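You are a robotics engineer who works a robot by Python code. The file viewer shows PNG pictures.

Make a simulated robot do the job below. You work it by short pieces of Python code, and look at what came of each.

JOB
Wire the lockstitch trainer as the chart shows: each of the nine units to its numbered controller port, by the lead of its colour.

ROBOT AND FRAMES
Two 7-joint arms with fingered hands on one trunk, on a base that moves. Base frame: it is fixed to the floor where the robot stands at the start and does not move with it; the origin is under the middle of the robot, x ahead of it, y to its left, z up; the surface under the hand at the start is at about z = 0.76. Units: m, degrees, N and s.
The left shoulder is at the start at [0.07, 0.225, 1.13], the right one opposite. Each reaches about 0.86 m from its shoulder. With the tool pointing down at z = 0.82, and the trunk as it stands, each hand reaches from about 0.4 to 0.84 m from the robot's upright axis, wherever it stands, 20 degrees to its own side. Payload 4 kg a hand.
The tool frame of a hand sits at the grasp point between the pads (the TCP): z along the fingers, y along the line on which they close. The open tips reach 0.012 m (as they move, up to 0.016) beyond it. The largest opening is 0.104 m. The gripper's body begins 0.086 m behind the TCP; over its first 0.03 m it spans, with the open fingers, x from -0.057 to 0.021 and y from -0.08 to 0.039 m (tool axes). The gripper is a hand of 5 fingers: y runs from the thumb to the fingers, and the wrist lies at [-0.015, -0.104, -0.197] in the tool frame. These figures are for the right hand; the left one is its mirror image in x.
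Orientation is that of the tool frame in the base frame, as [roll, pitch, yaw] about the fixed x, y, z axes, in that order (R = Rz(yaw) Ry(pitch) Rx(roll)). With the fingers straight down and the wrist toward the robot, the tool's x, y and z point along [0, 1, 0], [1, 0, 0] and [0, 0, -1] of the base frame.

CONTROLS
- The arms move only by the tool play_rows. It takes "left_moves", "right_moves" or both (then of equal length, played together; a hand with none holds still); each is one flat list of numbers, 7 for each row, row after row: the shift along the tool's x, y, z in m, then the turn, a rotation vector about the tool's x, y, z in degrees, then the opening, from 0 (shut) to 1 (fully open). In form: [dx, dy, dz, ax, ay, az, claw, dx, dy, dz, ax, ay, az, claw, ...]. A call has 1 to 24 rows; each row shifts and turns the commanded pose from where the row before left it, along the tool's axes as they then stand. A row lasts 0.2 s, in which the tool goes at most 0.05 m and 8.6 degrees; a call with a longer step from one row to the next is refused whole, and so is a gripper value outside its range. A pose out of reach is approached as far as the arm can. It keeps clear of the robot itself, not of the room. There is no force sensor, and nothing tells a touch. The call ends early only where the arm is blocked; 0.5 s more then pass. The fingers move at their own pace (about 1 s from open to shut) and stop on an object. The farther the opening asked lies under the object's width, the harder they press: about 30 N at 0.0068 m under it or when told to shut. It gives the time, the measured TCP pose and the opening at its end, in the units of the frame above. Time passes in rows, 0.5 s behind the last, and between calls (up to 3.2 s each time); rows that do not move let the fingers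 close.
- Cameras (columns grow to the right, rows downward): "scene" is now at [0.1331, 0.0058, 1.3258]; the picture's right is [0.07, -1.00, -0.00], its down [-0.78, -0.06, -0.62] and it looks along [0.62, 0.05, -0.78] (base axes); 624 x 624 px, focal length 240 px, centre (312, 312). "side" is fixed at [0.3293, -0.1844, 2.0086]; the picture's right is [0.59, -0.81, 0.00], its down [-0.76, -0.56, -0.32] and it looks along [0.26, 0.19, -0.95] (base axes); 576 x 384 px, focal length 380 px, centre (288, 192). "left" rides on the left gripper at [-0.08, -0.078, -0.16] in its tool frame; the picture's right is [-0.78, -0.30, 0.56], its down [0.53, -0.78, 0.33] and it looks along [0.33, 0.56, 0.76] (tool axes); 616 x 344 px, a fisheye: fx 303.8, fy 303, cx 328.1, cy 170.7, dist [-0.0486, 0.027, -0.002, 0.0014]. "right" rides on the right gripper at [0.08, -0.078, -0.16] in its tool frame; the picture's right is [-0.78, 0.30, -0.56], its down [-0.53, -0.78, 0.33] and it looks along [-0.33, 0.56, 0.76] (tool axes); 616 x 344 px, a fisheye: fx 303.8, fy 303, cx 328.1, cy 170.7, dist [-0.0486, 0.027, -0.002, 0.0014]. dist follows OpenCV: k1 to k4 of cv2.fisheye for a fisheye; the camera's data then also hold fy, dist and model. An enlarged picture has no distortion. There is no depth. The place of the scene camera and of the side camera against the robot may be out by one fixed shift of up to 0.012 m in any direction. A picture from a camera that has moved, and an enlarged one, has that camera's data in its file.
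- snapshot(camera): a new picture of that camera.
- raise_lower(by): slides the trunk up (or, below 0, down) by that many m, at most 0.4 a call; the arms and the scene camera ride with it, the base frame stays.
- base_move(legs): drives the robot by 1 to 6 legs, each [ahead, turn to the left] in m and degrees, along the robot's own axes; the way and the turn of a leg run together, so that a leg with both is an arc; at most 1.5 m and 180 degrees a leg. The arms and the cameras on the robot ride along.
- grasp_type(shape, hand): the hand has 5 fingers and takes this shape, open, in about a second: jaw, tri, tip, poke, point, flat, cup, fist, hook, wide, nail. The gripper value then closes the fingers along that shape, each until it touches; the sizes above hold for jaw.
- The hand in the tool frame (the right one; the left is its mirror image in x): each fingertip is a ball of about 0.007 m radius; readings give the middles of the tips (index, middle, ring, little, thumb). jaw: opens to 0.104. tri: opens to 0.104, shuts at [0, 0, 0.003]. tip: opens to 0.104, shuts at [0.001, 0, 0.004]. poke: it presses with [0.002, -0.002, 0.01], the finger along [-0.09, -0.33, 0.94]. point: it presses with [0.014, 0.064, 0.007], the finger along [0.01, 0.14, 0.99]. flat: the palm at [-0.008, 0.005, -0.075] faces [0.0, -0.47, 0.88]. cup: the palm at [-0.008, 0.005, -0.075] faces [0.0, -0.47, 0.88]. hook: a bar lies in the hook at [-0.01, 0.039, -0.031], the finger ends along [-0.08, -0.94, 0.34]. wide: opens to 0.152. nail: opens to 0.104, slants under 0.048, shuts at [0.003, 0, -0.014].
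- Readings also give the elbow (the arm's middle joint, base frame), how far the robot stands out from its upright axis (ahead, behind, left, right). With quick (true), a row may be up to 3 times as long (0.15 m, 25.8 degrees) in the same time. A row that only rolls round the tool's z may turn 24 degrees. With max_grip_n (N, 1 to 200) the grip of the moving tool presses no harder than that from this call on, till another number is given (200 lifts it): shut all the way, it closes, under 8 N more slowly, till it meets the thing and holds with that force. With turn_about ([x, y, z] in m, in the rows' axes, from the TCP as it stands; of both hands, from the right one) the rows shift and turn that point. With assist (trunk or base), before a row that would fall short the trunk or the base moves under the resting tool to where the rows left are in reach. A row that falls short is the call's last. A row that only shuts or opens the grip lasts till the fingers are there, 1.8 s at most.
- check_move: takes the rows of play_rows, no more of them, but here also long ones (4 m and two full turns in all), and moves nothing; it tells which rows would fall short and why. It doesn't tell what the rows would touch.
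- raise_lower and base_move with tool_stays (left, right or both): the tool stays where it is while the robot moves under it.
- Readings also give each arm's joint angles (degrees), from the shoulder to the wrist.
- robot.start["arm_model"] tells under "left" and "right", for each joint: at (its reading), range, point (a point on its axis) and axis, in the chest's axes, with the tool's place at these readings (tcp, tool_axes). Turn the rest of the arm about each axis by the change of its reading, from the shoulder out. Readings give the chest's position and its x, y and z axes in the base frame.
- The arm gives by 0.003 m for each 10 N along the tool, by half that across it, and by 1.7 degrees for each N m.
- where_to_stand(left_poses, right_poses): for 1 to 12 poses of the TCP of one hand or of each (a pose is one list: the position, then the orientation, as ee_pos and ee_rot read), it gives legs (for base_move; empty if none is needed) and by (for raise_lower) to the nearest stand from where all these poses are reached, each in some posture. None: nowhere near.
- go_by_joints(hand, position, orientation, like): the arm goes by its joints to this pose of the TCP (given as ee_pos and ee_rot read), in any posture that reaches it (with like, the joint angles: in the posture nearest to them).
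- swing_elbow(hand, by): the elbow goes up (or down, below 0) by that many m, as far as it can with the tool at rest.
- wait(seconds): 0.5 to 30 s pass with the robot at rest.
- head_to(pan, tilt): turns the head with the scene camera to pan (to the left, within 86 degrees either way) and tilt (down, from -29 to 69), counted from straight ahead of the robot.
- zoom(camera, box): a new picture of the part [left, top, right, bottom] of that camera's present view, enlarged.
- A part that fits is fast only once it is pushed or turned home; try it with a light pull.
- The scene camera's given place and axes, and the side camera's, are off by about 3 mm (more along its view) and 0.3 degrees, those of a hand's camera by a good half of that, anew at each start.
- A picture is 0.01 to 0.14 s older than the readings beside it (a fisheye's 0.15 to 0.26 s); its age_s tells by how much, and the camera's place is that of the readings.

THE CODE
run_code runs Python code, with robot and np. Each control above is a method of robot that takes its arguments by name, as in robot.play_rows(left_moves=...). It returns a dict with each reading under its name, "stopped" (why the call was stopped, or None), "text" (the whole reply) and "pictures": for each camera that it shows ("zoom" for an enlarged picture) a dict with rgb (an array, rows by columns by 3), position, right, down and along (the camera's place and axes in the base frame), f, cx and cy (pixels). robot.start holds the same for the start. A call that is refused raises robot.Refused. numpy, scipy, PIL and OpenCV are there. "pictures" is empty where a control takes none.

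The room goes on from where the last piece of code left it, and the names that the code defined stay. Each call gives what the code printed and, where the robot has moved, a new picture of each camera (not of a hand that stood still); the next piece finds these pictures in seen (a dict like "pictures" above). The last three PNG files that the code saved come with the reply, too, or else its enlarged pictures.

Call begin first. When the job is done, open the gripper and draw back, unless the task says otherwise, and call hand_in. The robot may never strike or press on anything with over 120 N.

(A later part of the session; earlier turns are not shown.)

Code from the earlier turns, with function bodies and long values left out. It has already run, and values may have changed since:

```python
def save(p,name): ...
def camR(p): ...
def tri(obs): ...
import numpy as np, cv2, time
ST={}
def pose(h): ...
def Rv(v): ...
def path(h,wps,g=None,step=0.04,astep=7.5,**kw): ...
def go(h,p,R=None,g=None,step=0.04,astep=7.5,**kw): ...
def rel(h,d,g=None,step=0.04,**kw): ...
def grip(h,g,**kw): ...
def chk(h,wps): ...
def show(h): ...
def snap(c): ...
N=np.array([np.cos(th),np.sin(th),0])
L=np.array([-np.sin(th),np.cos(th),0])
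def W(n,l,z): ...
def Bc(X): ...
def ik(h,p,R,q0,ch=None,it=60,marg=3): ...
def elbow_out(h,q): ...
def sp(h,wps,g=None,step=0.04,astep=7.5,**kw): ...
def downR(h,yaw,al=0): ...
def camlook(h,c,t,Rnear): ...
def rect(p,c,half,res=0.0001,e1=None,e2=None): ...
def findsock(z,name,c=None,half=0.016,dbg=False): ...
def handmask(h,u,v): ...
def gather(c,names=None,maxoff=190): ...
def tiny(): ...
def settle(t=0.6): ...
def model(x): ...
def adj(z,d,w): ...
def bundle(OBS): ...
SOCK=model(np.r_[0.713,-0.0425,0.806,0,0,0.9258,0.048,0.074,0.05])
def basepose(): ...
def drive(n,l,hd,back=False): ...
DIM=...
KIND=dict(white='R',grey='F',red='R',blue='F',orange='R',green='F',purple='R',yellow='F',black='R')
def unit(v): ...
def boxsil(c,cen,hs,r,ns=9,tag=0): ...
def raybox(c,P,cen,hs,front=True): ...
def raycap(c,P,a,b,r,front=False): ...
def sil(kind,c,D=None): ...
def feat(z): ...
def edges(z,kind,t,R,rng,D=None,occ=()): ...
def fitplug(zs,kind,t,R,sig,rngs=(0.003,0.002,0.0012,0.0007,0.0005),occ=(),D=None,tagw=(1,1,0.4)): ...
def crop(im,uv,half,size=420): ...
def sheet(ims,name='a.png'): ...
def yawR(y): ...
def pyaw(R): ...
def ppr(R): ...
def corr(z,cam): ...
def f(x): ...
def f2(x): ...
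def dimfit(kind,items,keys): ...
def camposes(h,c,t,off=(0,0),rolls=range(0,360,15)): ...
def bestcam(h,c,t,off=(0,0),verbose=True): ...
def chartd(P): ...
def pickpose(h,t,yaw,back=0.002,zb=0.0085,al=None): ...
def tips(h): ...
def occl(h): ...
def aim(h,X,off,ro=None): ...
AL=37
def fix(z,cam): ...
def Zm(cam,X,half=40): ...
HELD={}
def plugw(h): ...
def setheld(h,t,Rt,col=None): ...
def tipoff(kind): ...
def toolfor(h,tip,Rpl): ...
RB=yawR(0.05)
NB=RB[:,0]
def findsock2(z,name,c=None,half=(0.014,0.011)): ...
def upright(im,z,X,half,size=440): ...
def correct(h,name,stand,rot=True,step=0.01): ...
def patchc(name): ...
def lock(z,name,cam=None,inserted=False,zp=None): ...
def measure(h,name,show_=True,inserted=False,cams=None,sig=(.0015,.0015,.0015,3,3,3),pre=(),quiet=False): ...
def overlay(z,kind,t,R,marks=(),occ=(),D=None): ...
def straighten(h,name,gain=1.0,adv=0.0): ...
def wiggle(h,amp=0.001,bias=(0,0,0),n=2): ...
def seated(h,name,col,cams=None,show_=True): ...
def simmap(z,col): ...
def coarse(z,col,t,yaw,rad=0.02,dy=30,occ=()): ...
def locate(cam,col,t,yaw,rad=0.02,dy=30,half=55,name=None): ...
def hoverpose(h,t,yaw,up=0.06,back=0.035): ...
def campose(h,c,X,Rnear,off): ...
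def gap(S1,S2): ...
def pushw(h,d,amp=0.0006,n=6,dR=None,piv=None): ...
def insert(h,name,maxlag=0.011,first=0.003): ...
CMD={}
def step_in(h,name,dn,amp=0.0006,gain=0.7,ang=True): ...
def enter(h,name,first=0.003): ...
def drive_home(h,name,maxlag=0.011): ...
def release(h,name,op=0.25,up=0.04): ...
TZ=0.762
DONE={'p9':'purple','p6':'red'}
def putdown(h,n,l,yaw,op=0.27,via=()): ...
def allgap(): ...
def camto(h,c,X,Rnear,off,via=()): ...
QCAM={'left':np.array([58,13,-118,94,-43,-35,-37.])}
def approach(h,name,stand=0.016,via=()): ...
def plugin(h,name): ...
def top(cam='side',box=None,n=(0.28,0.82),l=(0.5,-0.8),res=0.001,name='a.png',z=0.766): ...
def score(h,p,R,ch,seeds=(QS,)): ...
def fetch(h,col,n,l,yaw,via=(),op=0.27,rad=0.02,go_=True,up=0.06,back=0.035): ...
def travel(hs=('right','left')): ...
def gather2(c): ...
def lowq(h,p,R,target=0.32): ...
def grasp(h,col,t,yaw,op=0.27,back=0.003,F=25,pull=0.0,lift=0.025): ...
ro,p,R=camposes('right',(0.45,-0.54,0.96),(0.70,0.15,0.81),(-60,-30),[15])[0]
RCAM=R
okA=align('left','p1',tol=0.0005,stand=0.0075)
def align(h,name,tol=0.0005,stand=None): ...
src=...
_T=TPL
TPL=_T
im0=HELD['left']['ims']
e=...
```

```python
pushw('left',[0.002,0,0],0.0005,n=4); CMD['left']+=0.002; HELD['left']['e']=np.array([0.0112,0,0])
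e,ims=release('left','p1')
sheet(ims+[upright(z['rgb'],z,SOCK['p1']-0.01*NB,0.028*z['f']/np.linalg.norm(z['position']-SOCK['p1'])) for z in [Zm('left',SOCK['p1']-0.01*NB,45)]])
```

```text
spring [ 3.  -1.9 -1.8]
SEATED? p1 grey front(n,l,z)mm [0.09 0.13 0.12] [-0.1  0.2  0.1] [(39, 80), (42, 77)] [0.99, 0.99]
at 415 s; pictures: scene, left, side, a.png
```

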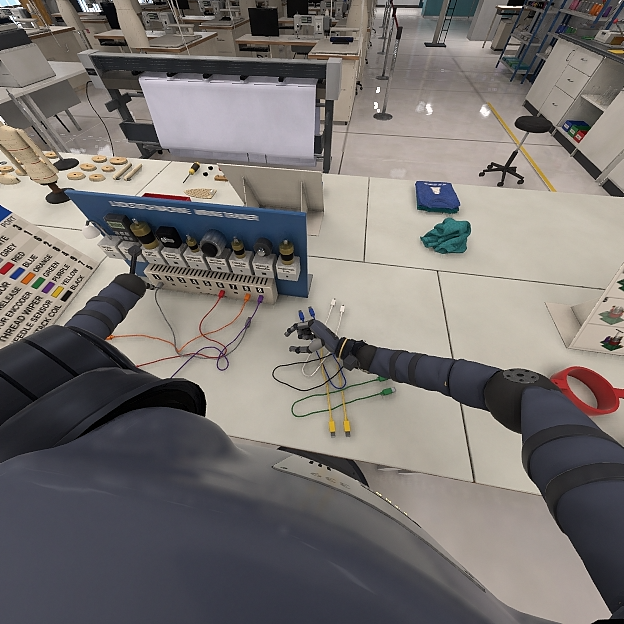

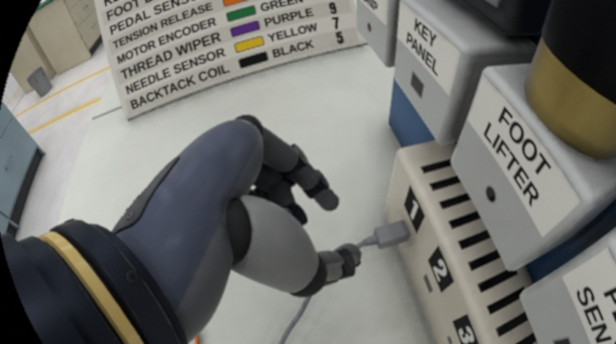

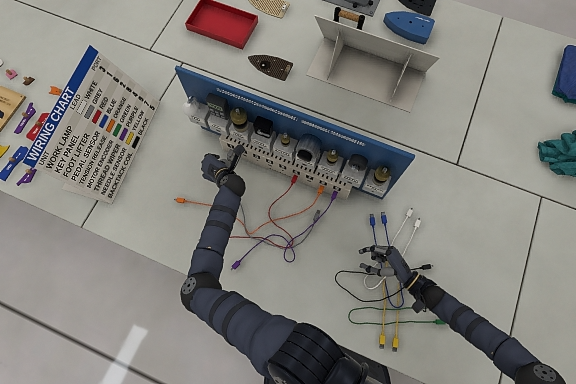

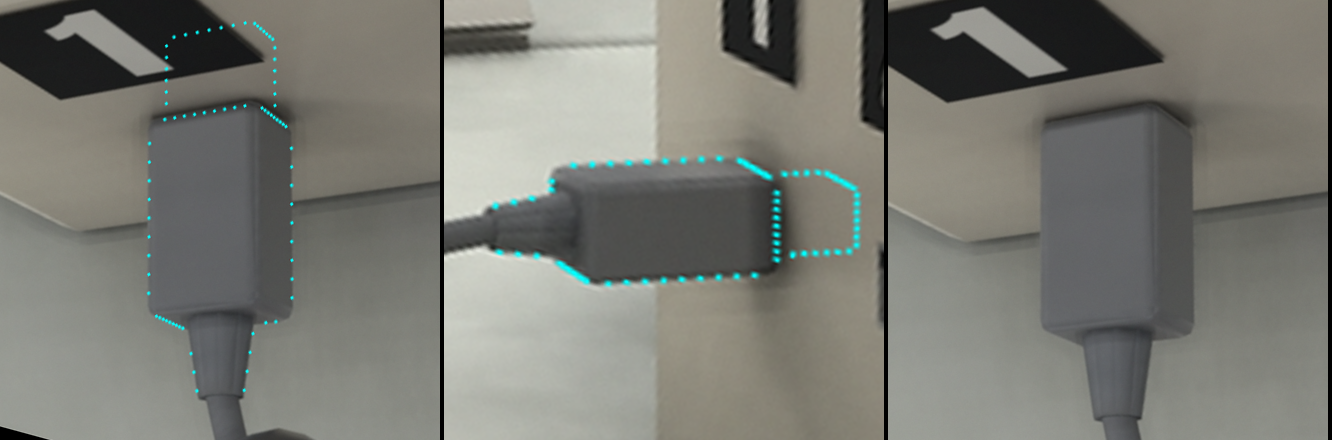

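```python
DONE['p1']='grey'
p0,R0=pose('left'); sp('left',[(p0+W(-0.06,0,0.06),R0),(W(0.47,-0.02,0.95),downR('left',-40,20))]); settle(); show('left')
z=Zm('left',W(0.53,-0.15,0.77),130); im,X=rect(z,W(0.55,-0.12,0.768),(0.2,0.15),0.0005,e1=-L,e2=-N); save(im,'a.png')
zr=Zm('right',W(0.53,-0.15,0.77),80); save(zr,'b.png')
```

```text
left pos [0.4619, 0.0882, 0.9517] rot [180.0, 19.9, 152.9] w 0.0259 q [-60.7, 26.1, 55.2, 126.2, 39.1, -52.1, 58.8] elb [0.0504, -0.0757, 1.1421] chest [0.2101, -0.4679, 1.2943]
at 418 s; pictures: scene, left, side, a.png, b.png
```

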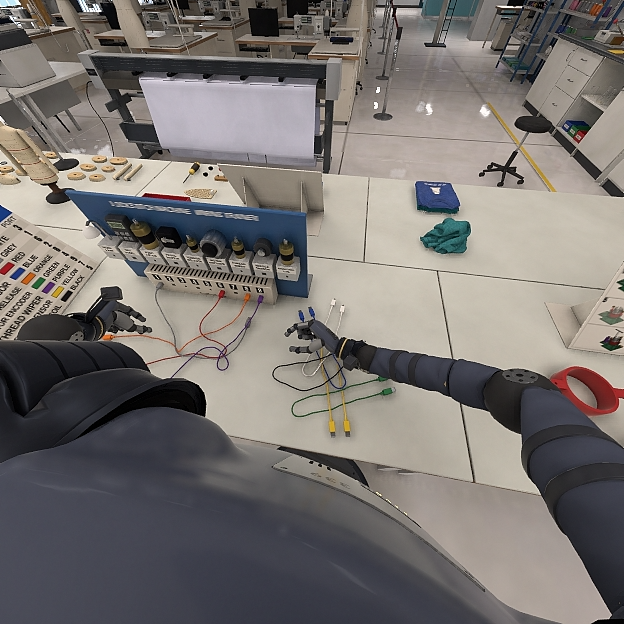

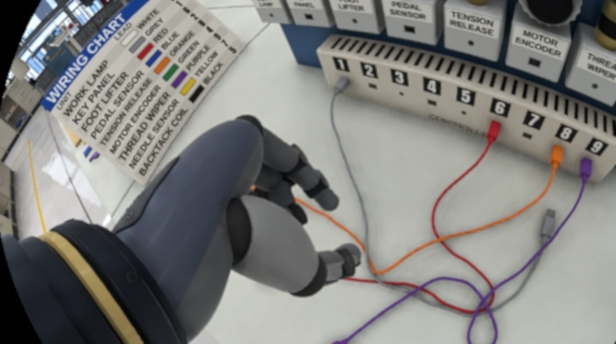

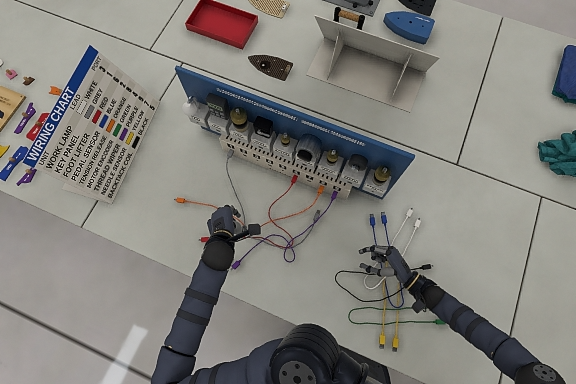

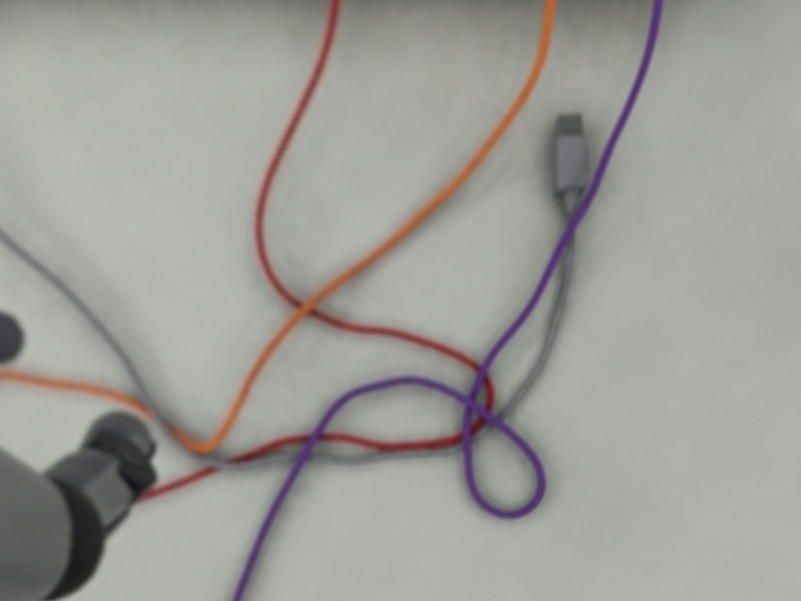

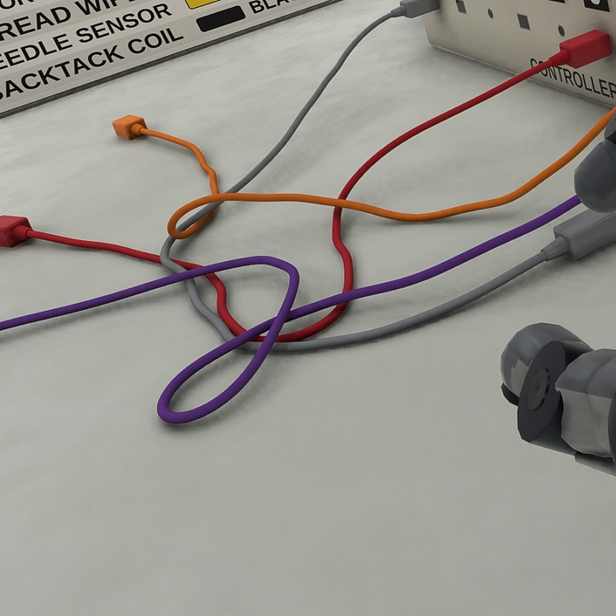

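```python
t0=W(0.55+0.15-162*0.0005,-0.12+0.2-570*0.0005,0.768); print(Bc(t0))
p=W(0.53,-0.12,0.92); R=downR('left',0,AL); q=lowq('left',p,R); print(chk('left',[(p,R)]))
sp('left',[(p,R)]); show('left')
pr,Rr=pose('right'); sp('right',[(pr+W(0,-0.14,0.08),Rr)])
ok,t,y=fetch('left','grey',0.619,-0.205,0,go_=False,rad=0.012,up=0.07,back=0.045); show('left'); print(allgap())
z=Zm('left',t,60); zr=Zm('right',t,40); sheet([overlay(z,'F',t,yawR(y)),overlay(zr,'F',t,yawR(y))],'b.png')
```

```text
[ 0.619 -0.205  0.768]
every row is in reach
left fingertips at the last pose, as now bent (base frame): [[0.54, 0.022, 0.915], [0.508, -0.01, 0.952], [0.492, -0.016, 0.948], [0.479, -0.02, 0.946], [0.549, -0.018, 0.917]]
left pos [0.5425, 0.0031, 0.9184] rot [-179.6, 36.9, -166.7] w 0.0259 q [-29.4, 4.8, 25.9, 132.5, -21.4, -73.7, 102.5] elb [0.146, -0.2033, 0.9975] chest [0.2086, -0.4674, 1.2923]
locate grey score 0.6 [ 0.6166 -0.2073  0.7682] [ 2.3 -0.1 -0.1] [(49, 76)]
stop after locate
left pos [0.6004, -0.0712, 0.8429] rot [179.7, 36.9, -167.1] w 0.0277 q [-22.5, 13.4, 0.6, 116.1, -36.2, -78.7, 127.4] elb [0.1861, -0.1668, 0.9955] chest [0.208, -0.4679, 1.2975]
0.16390183529288743
at 423 s; pictures: scene, right, left, side, a.png, b.png
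```

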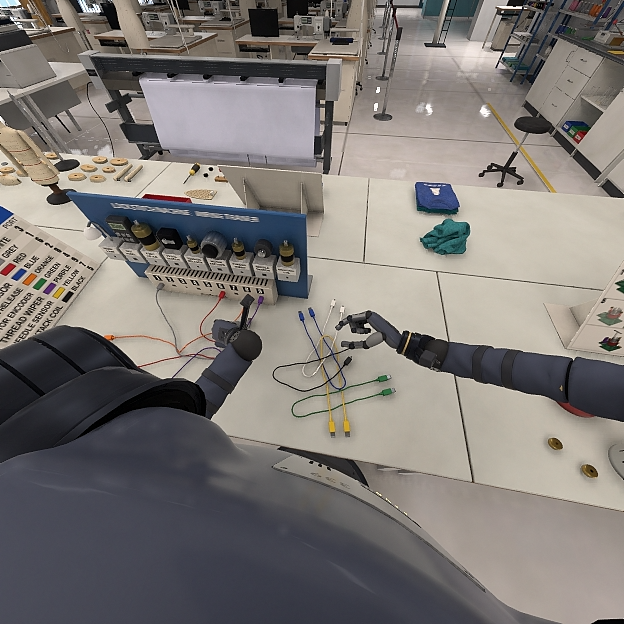

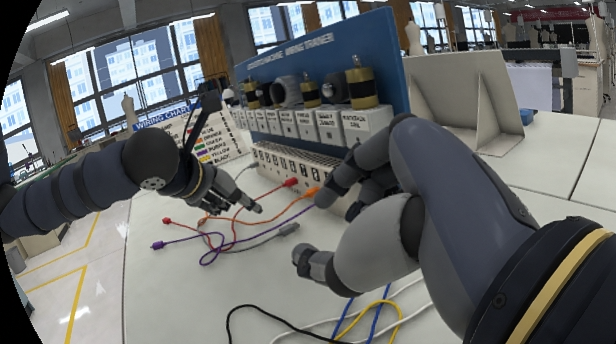

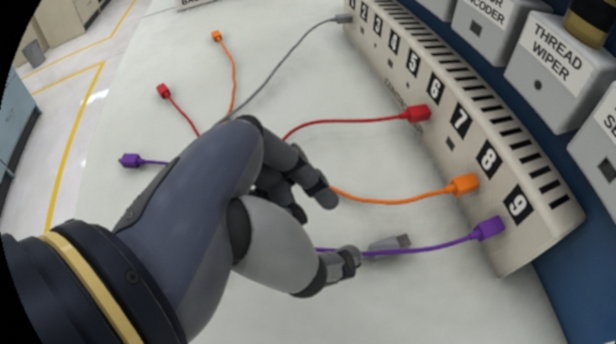

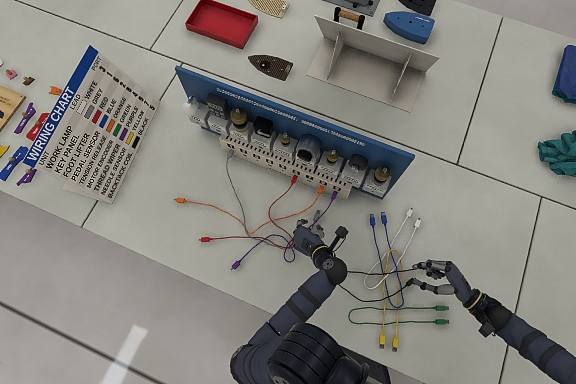

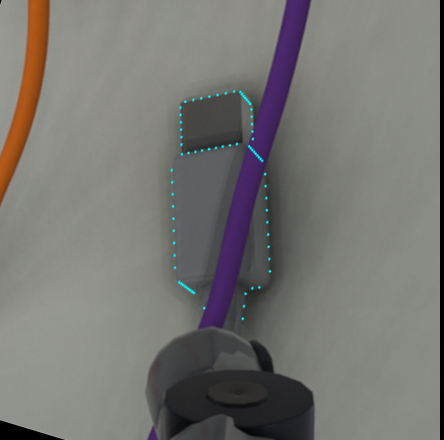

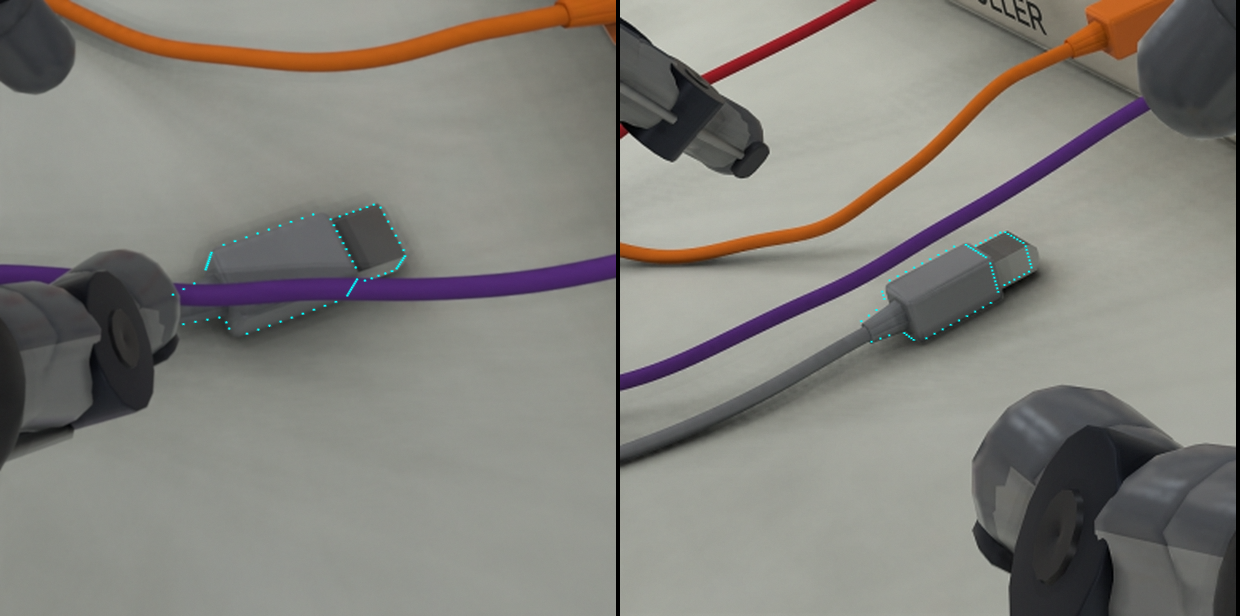

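```python
def cordpts(z1,pts1,z2,pts2):
    out=[]
    for uv in pts1:
        best=None
        for a,b in zip(pts2[:-1],pts2[1:]):
            for f in np.linspace(0,1,40):
                X,e=tri([(z1,*uv),(z2,*(np.array(a)*(1-f)+np.array(b)*f))])
                if best is None or e.sum()<best[0]: best=(e.sum(),X)
        out.append(best[1]); print(uv,Bc(best[1]),round(best[0]*1000,1))
    return out
cp=cordpts(z,[(200,293),(280,291),(360,289),(500,286),(600,268)],zr,[(0,382),(100,346),(200,300),(300,243),(400,180),(525,103)])
print(Bc(t),y); tiny()
```

```text
(200, 293) [ 0.5957 -0.2115  0.7846] 0.0
(280, 291) [ 0.6088 -0.2164  0.7883] 0.1
(360, 289) [ 0.6213 -0.2214  0.7925] 0.3
(500, 286) [ 0.6416 -0.2299  0.7998] 0.3
(600, 268) [ 0.6579 -0.2329  0.8033] 0.4
[ 0.6166 -0.2073  0.7682] 2.2911972067869897
at 423 s; pictures: t.png
```

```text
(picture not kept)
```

```python
pp,Rp=pickpose('left',t,y,back=0.003,zb=0.0075); tg,yg=t,y
sp('left',[(pp+W(0.008,0.015,0.05),Rp)],g=0.04); grip('left',0.04)
path('left',[(pp+W(0.008,0.015,0.0155),Rp)],step=0.008)
path('left',[(pp+W(0.006,0.004,0.015),Rp)],g=0.12,step=0.004); path('left',[(pp+W(0.002,-0.002,0.014),Rp)],g=0.25,step=0.003); path('left',[(pp+W(0,-0.001,0.006),Rp)],step=0.003); settle()
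z=Zm('left',t,50); zr=Zm('right',t,40); sheet([overlay(z,'F',t,yawR(y),occ=occl('left')),zr['rgb']])
```

```text
at 429 s; pictures: scene, left, side, a.png
```

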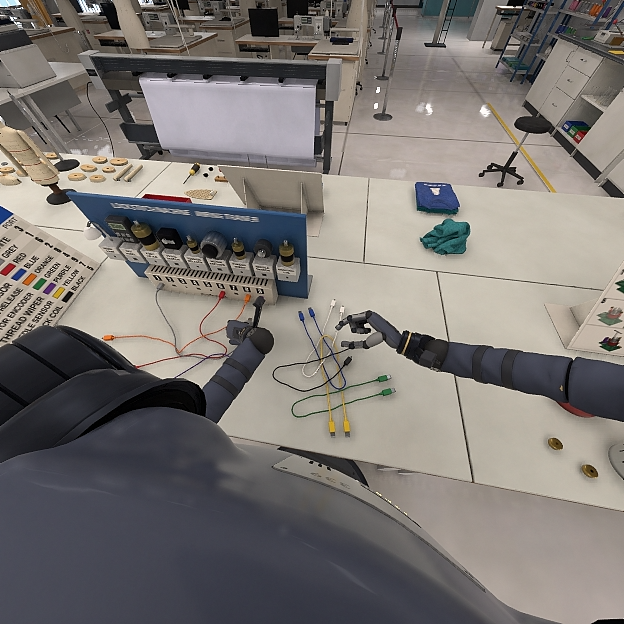

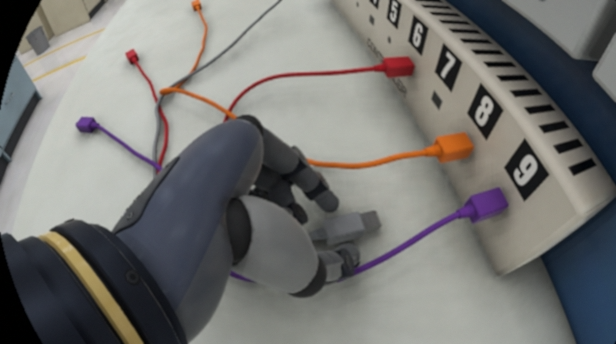

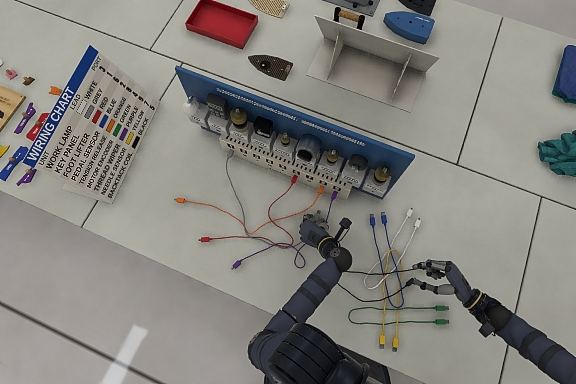

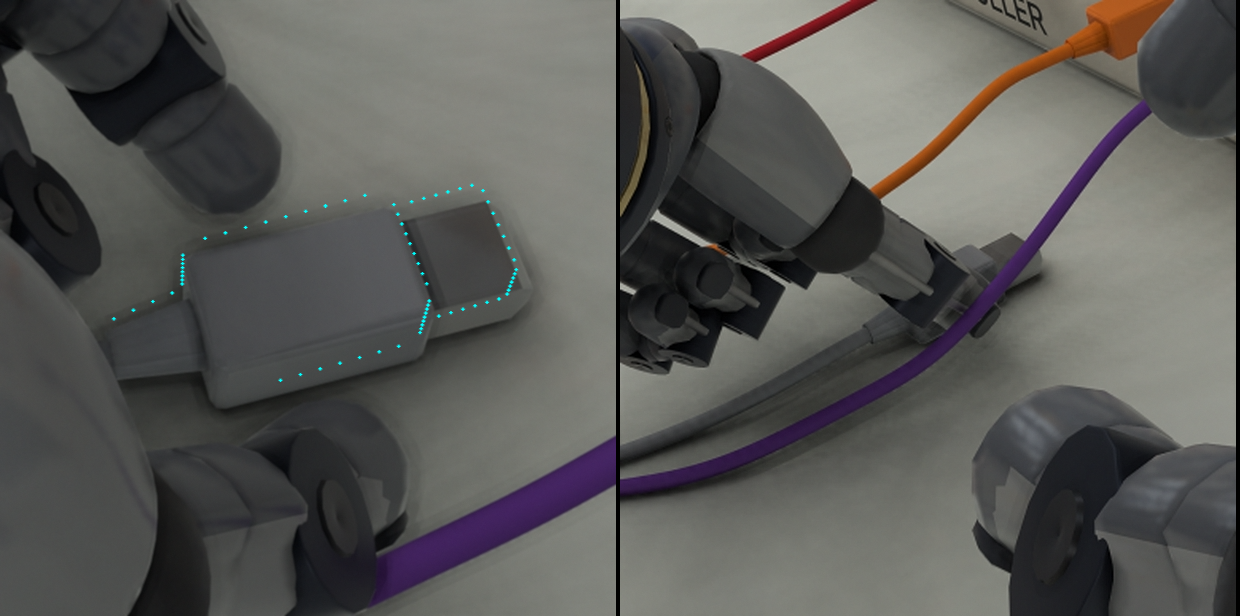

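```python
def bestfit(z,k,t,R,sig,occ,offs=0.002,**kw):
    best=None
    for o in ([0,0,0],[offs,0,0],[-offs,0,0],[0,offs,0],[0,-offs,0]):
        r=fitplug([z],k,t+np.array(o),R,sig,occ=occ,**kw)
        if best is None or r[2][0][0]>best[2][0][0]: best=r
    return best
def close_on(h,col,t,yaw,back=0.003,F=25):
    k=KIND[col]; z=Zm(h,t,45); t2,R2,q=bestfit(z,k,t,yawR(yaw),[.002,.002,.0003,1,1,2],occl(h),rngs=(0.002,0.0012,0.0007,0.0005)); print(' refit',np.round(Bc(t2-t)*1000,1),ppr(R2),q)
    if q[0][0]>0.4*q[0][1]: t,yaw=t2,yaw+(pyaw(R2)-yaw+180)%360-180
    pp,Rp=pickpose(h,t,yaw,back=back,zb=0.0075); go(h,pp,Rp,step=0.004); grip(h,0.0,max_grip_n=F); settle(); setheld(h,np.array([t[0],t[1],TZ+DIM[k]['H']/2]),yawR(yaw),col)
def inhand(h):
    k=KIND[HELD[h]['col']]; tw,Rw=plugw(h); z=Zm(h,tw,45); t3,R3,q=bestfit(z,k,tw,Rw,[.0015,.0015,.001,2,2,3],occl(h)); setheld(h,t3,R3)
    print(' held w',ST[h+'_grip_width'],'inhand',np.round(HELD[h]['t']*1000,1),ppr(R3),q)
    return upright(overlay(z,k,t3,R3,occ=occl(h)),z,t3,0.028*z['f']/(camR(z)[:,2]@(t3-z['position'])))
close_on('left','grey',t,y)
p0,R0=pose('left'); sp('left',[(p0+W(0,0.008,0.012),R0),(p0+W(-0.01,0.025,0.05),R0)],step=0.008); settle(); im=inhand('left')
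assert 0.005<ST['left_grip_width']<0.016
sp('left',[(W(0.58,-0.08,0.86),R0),(W(0.57,0.1,0.88),R0)],step=0.025); settle(); sheet([im])
```

```text
refit [-0.1 -1.8 -0. ] [ 0.9 -0.4 -0.1] [(46, 71)]
 held w 0.0001 inhand [-2.3  1.   6.9] [ 0.  -0.5  0.1] [(11, 65)]
Traceback (most recent call last):
  File "code89", line 18, in <module>
    assert 0.005<ST['left_grip_width']<0.016
           ^^^^^^^^^^^^^^^^^^^^^^^^^^^^^^^^^
AssertionError
at 434 s; pictures: scene, left, side, 772_zoom.png, 779_zoom.png
```

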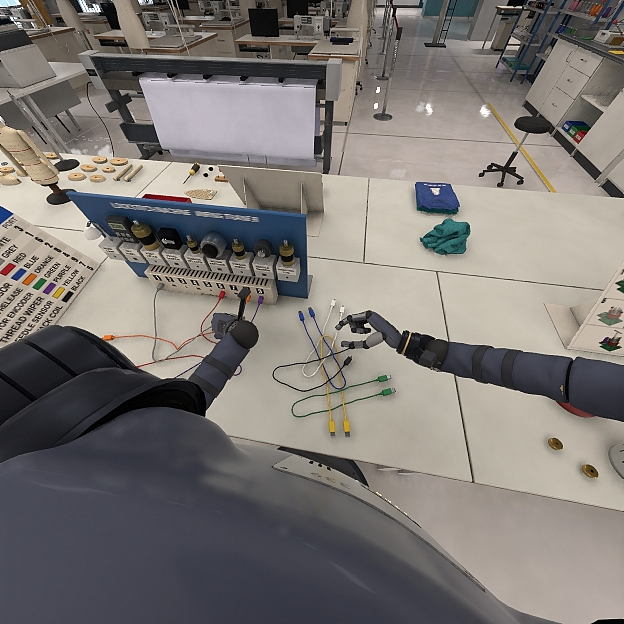

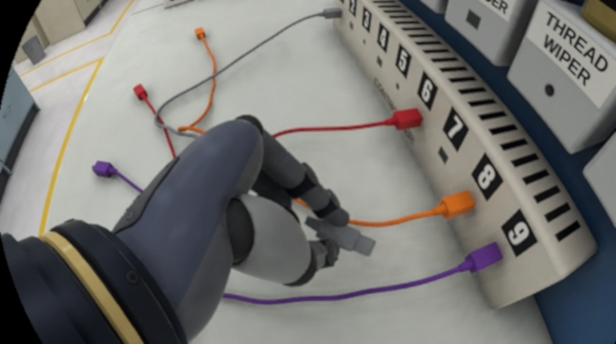

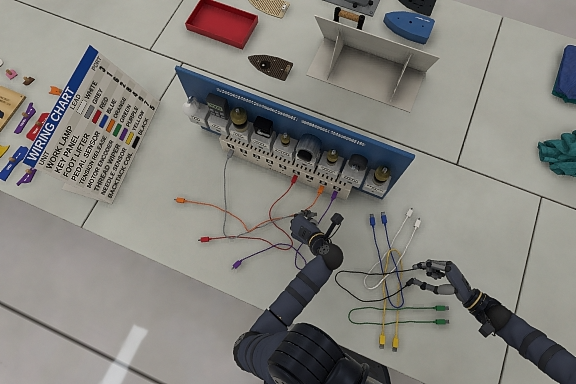

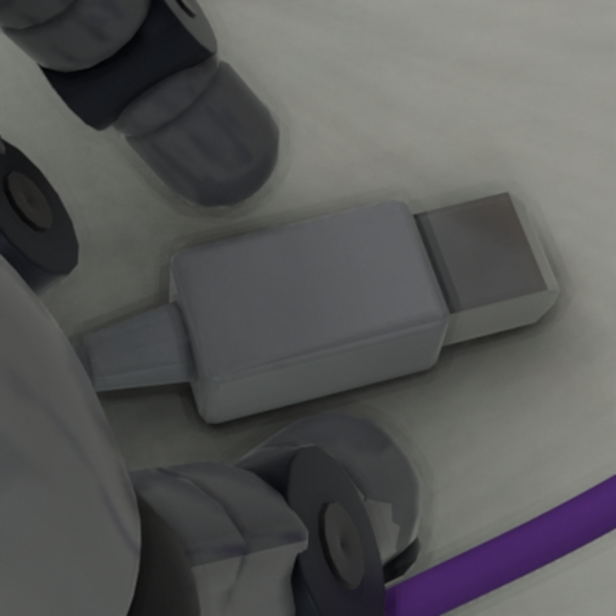

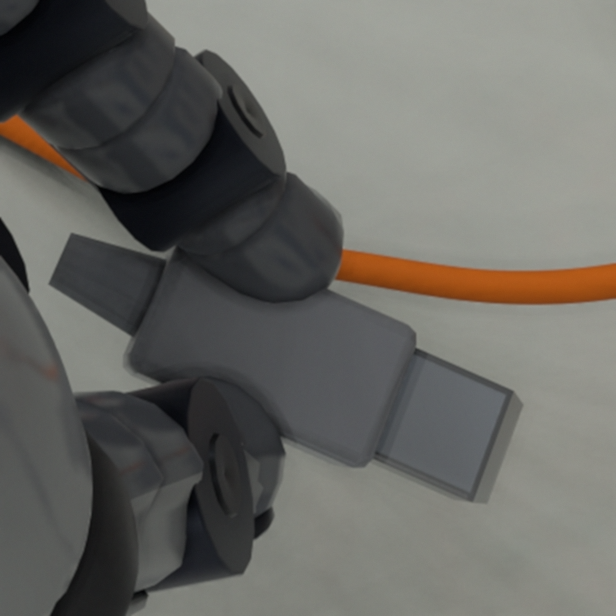

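```python
print(ST['left_fingertips']); p,R=pose('left')
zr=Zm('right',p+[0,0,-0.015],45); zs_=Zm('scene',p,52); sheet([zr['rgb'],zs_['rgb']])
```

```text
[[-0.0062, 0.0032, 0.0038], [0.0082, -0.0023, -0.0587], [0.0259, -0.0045, -0.0645], [0.0368, -0.005, -0.0703], [0.0132, -0.009, 0.0009]]
at 434 s; pictures: a.png
```

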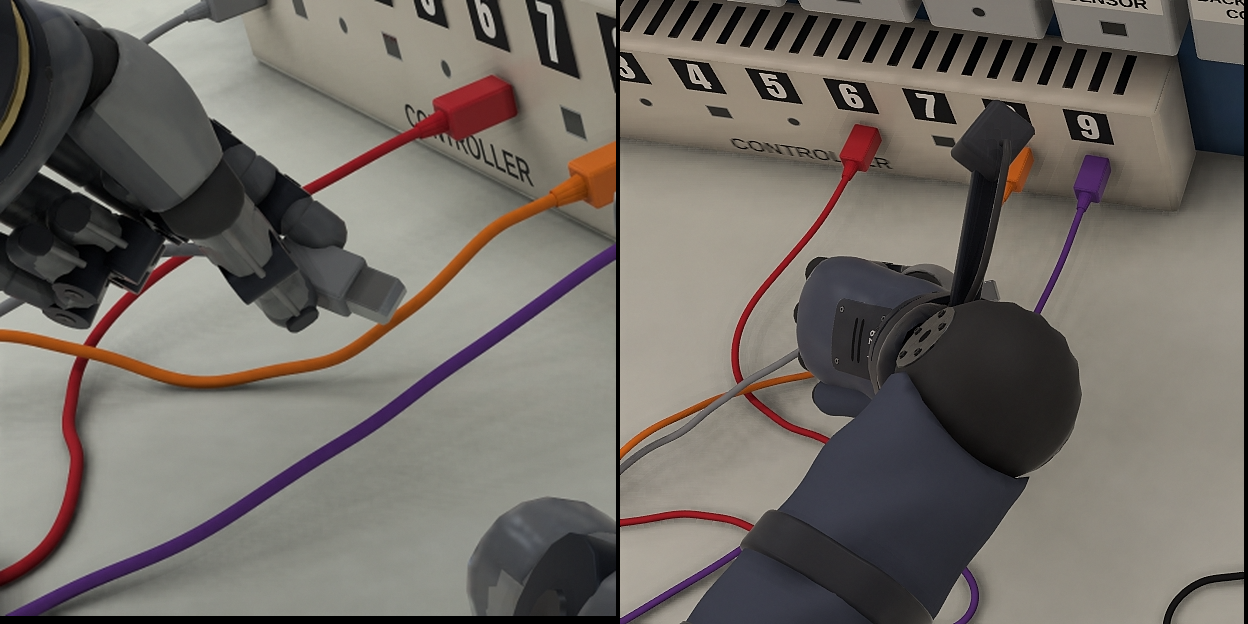

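```python
p0,R0=pose('left'); R1=Rv([0,0,15])@R0
sp('left',[(p0+[0,0,0.03],R0),(W(0.62,0.0,0.85),R1),(W(0.62,0.0,0.785),R1)],step=0.02); go('left',W(0.62,0.0,0.778),R1,step=0.004)
grip('left',0.33); rel('left',[0,0,0.03],step=0.01); p,R=hoverpose('left',W(0.625,-0.003,0),-20,0.07,0.045); sp('left',[(p,R)]); settle()
t,y,im,qq=locate('left','grey',W(0.625,-0.003,0),-20,rad=0.02,dy=40); z=Zm('left',t,60); sheet([im,z['rgb']])
```

```text
locate grey score 0.48 [ 0.6244 -0.0031  0.7683] [-14.9  -0.1  -0.2] [(58, 78)]
at 443 s; pictures: scene, left, side, a.png
```

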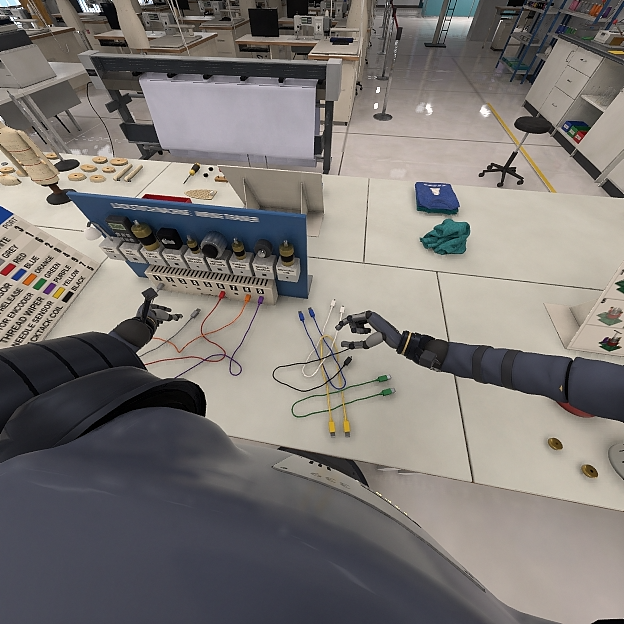

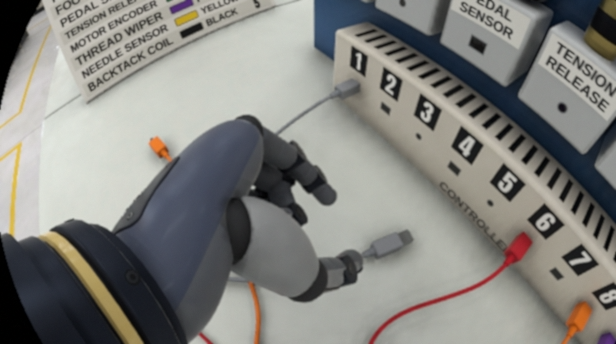

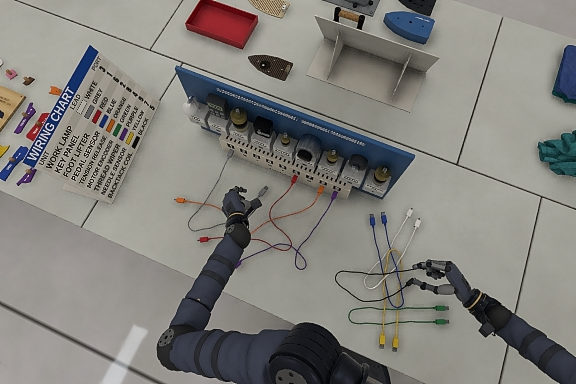

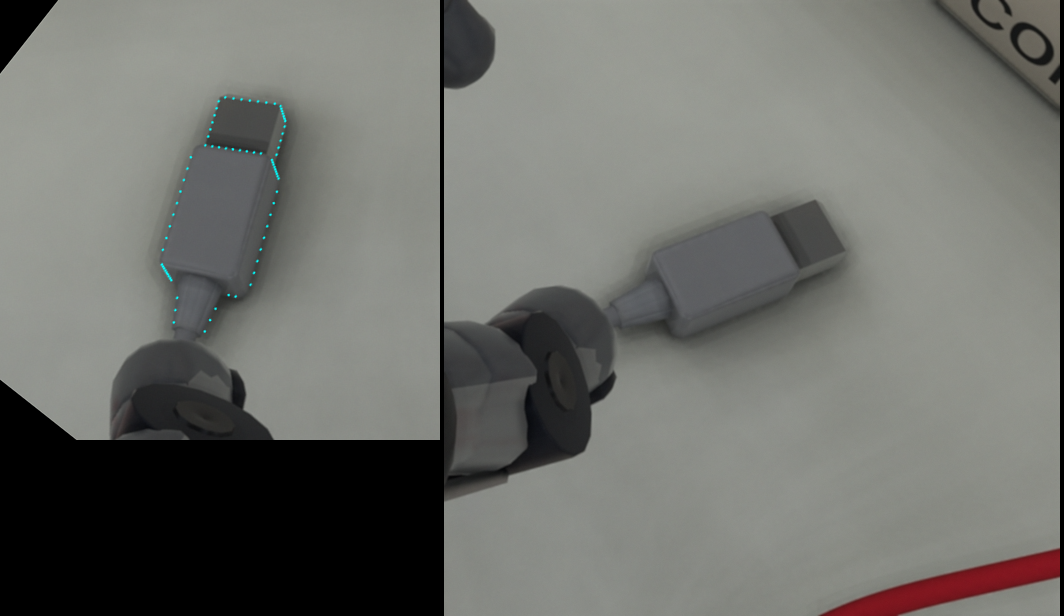

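```python
def grasp(h,col,t,yaw,op=0.27,back=0.003,F=22,pull=0.0,lift=0.025):
    pp,Rp=pickpose(h,t,yaw,back=back,zb=0.0075)
    sp(h,[(pp+[0,0,0.035],Rp),(pp+[0,0,0.016],Rp)],g=op,step=0.02); settle()
    close_on(h,col,t,yaw,back,F=10); w1=ST[h+'_grip_width']
    if pull: rel(h,-pull*yawR(yaw)[:,0]+[0,0,0.003],step=0.008)
    rel(h,[0,0,0.008],step=0.004); grip(h,0.0,max_grip_n=F); rel(h,[0,0,lift-0.008],step=0.008); settle()
    im=inhand(h); ft=ST[h+'_fingertips']; print('  w1',w1,ft[0],ft[4])
    return (0.005<ST[h+'_grip_width']<0.016 and abs(ft[0][0]-ft[4][0])<0.005),im
ok,im=grasp('left','grey',t,y); print(ok); sheet([im])
if ok:
    p0,R0=pose('left'); p,R=toolfor('left',SOCK['u2']-0.018*NB,RB)
    approach('left','u2',0.018,via=[(p0+W(-0.02,0.02,0.06),R0),(W(0.58,0.24,0.91),R),(W(0.62,0.22,0.94),R)])
    camto('right',(0.45,-0.54,1.0),SOCK['u2'],RCAM,(-60,-30))
    print(align('left','u2'))
```

```text
refit [ 1.4 -0.6 -0. ] [-15.3  -0.3  -0.2] [(48, 67)]
 held w 0.0154 inhand [-2.4 -1.1  7.2] [-18.8  -0.3  -0.2] [(38, 60)]
  w1 0.0128 [-0.001, 0.0121, 0.0027] [0.0001, -0.0127, 0.0019]
True
left pos [0.6042, 0.3248, 0.9304] rot [-179.7, 37.7, -163.2] w 0.0143 q [-30.3, 60.4, 26.9, 75.1, 20.0, -46.7, 119.4] elb [0.239, 0.0486, 1.1537] chest [0.2095, -0.467, 1.297]
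 cam gap 0.373 [0.891 0.12  0.124] True
 now 0.371 [0.89  0.121 0.124]
u2 tip(n,l,z)mm [-20.57   1.13   2.62] ypr [ 1.1  3.4 -0. ] inl [(38, 57), (43, 65)] lock [0.99, 0.98] inhand [-3.  -1.2  7.3]
u2 tip(n,l,z)mm [-8.3   0.78  0.54] ypr [0.5 0.  0.5] inl [(39, 56), (44, 67)] lock [0.96, 0.98] inhand [-2.9 -1.1  7.6]
u2 tip(n,l,z)mm [-6.94  0.25  0.05] ypr [-0.1  0.1  0.1] inl [(34, 57), (44, 68)] lock [0.84, 0.98] inhand [-2.4 -0.5  8.9]
True
at 461 s; pictures: scene, right, left, side, a.png
```

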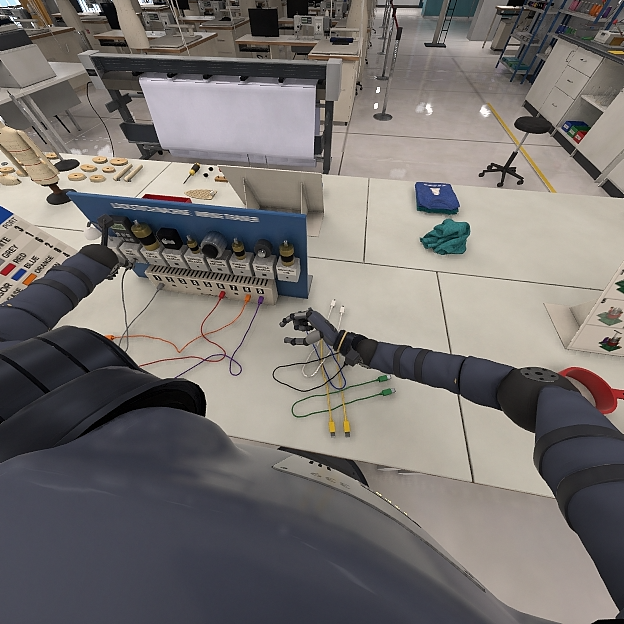

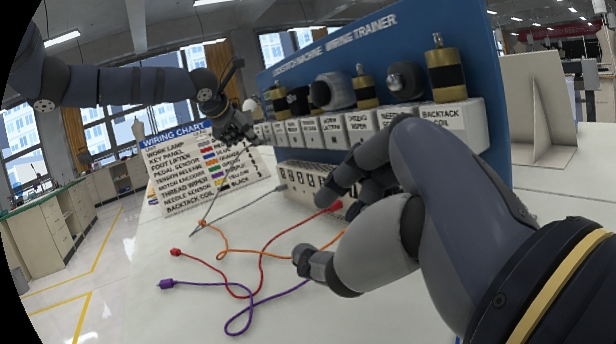

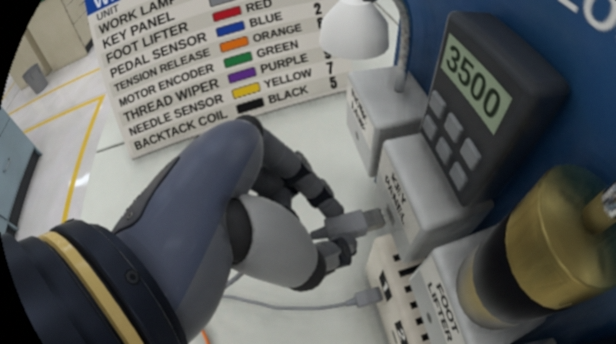

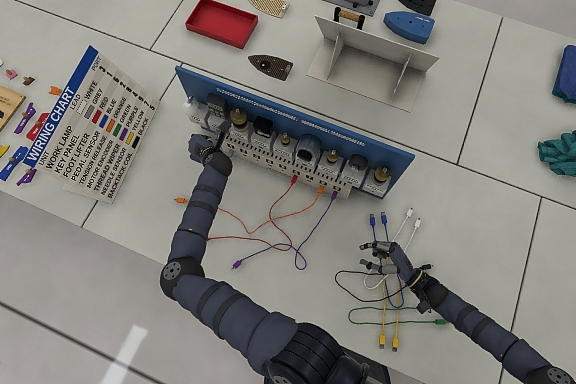

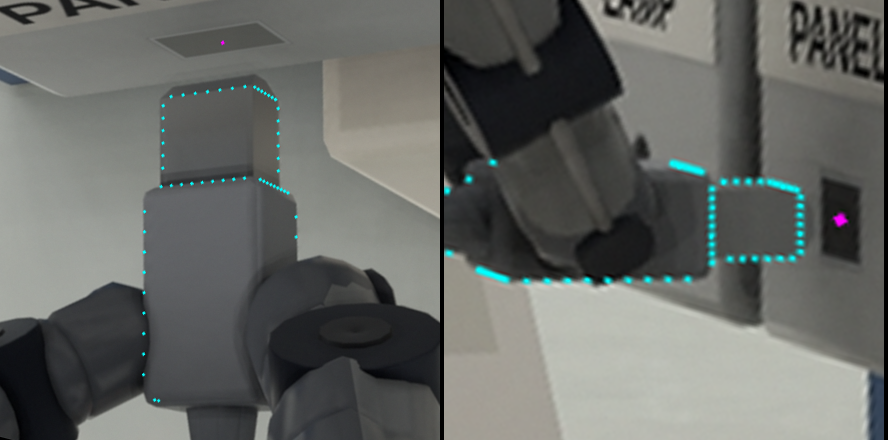

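```python
e=enter('left','u2',first=0.002); sheet(HELD['left']['ims'])
if e[0]>0.0: print(drive_home('left','u2',maxlag=0.010)); print(ST['left_fingertips'],ST['left_grip_width'])
```

```text
u2 tip(n,l,z)mm [ 1.46  1.16 -1.27] ypr [ 0.2 -2.3 -0.7] inl [(39, 55), (32, 68)] lock [0.97, 0.98] inhand [-2.4 -1.1  7.7]
u2 tip(n,l,z)mm [ 5.25  1.22 -1.01] ypr [ 0.2 -1.1 -1.6] inl [(33, 58), (30, 66)] lock [0.91, 0.96] inhand [-1.4 -0.2  8. ]
   cmd 7.0 lag 1.7 [0.2086, -0.4695, 1.2963]
u2 tip(n,l,z)mm [ 6.6   1.18 -1.58] ypr [-0.5 -1.8 -0.1] inl [(33, 57), (22, 65)] lock [0.96, 0.97] inhand [-0.7 -0.1  7.7]
   cmd 12.0 lag 5.4 [0.2076, -0.4686, 1.2964]
u2 tip(n,l,z)mm [ 7.98  1.37 -1.59] ypr [-1.7 -1.3 -0.5] inl [(31, 55), (23, 68)] lock [0.93, 0.97] inhand [0.1 0.  7.4]
   cmd 16.6 lag 8.6 [0.2063, -0.4692, 1.2962]
u2 tip(n,l,z)mm [11.69  0.3   0.17] ypr [1.  0.4 1.6] inl [(23, 57), (27, 64)] lock [0.95, 0.97] inhand [-0.9 -0.1  7.3]
   cmd 18.0 lag 6.3 [0.2073, -0.4674, 1.2968]
True
[[-0.001, 0.0121, 0.0027], [0.008, -0.0019, -0.0584], [0.0258, -0.0038, -0.0645], [0.0369, -0.0051, -0.0701], [0.0002, -0.0121, 0.0026]] 0.0124
at 470 s; pictures: scene, left, side, a.png
```

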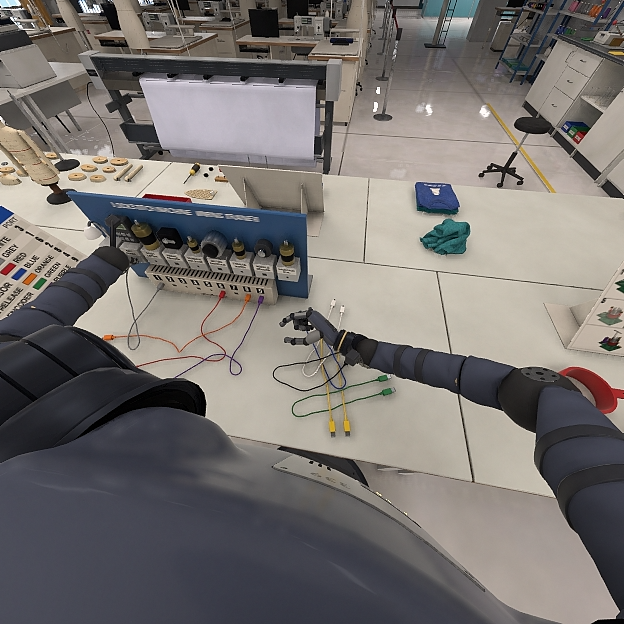

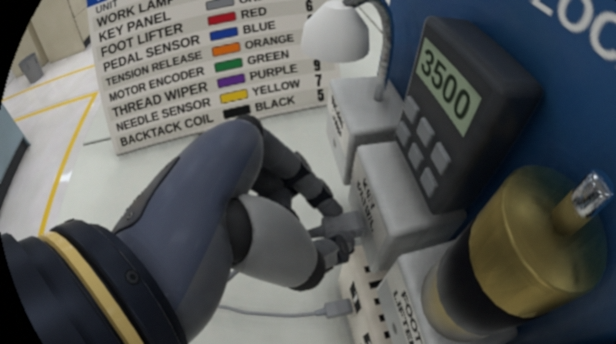

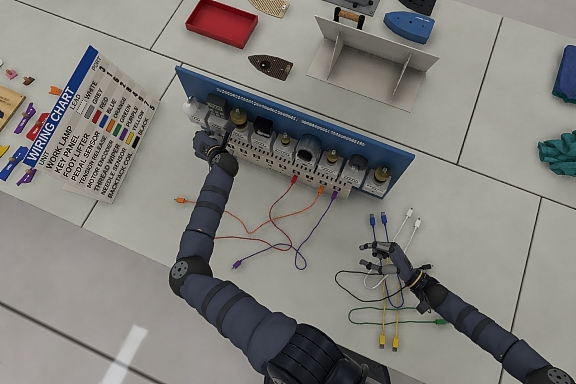

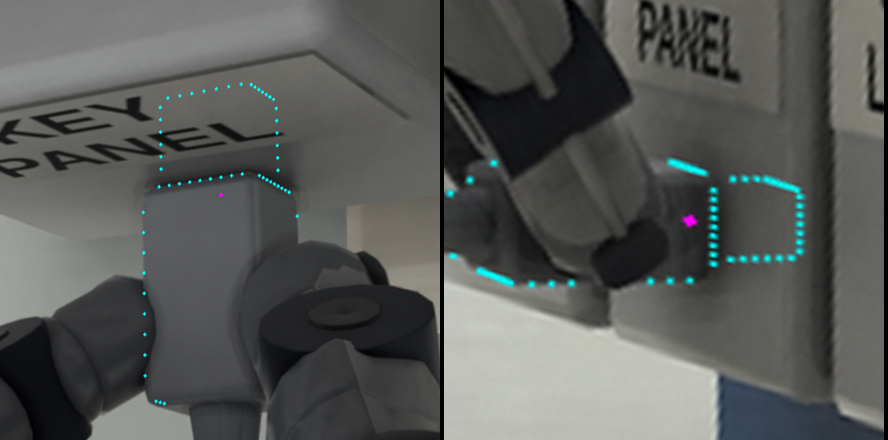

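```python
e,ims=release('left','u2'); DONE['u2']='grey'
p0,R0=pose('left'); sp('left',[(p0+W(-0.07,0,0.05),R0)])
pr,Rr=pose('right'); print(Bc(pr))
RPARK=(W(0.55,-0.82,1.12),Rv([0,0,-25])@Rr); t_=chk('right',[RPARK]); print(t_)
if t_.startswith('every'): sp('right',[RPARK]); show('right')
settle(); top(l=(0.35,-0.85),n=(0.3,0.82),name='b.png');
```

```text
spring [ 1.6 -1.6  1.4]
SEATED? u2 grey front(n,l,z)mm [ 0.59  0.23 -0.82] [ 1.1 -0.9 -3.8] [(28, 78), (29, 74)] [0.98, 0.98]
[ 0.5257 -0.3766  0.922 ]
every row is in reach
right fingertips at the last pose, as now bent (base frame): [[0.74, -0.666, 1.129], [0.725, -0.721, 1.127], [0.732, -0.734, 1.116], [0.738, -0.745, 1.109], [0.705, -0.676, 1.105]]
right pos [0.7242, -0.6746, 1.1153] rot [124.9, -49.3, 152.2] w 0.0279 q [91.8, 65.0, -124.5, 96.1, 39.6, 45.1, 87.6] elb [0.4096, -0.9953, 1.2936] chest [0.2103, -0.4667, 1.2975]
at 480 s; pictures: scene, right, left, side, a.png, b.png
```

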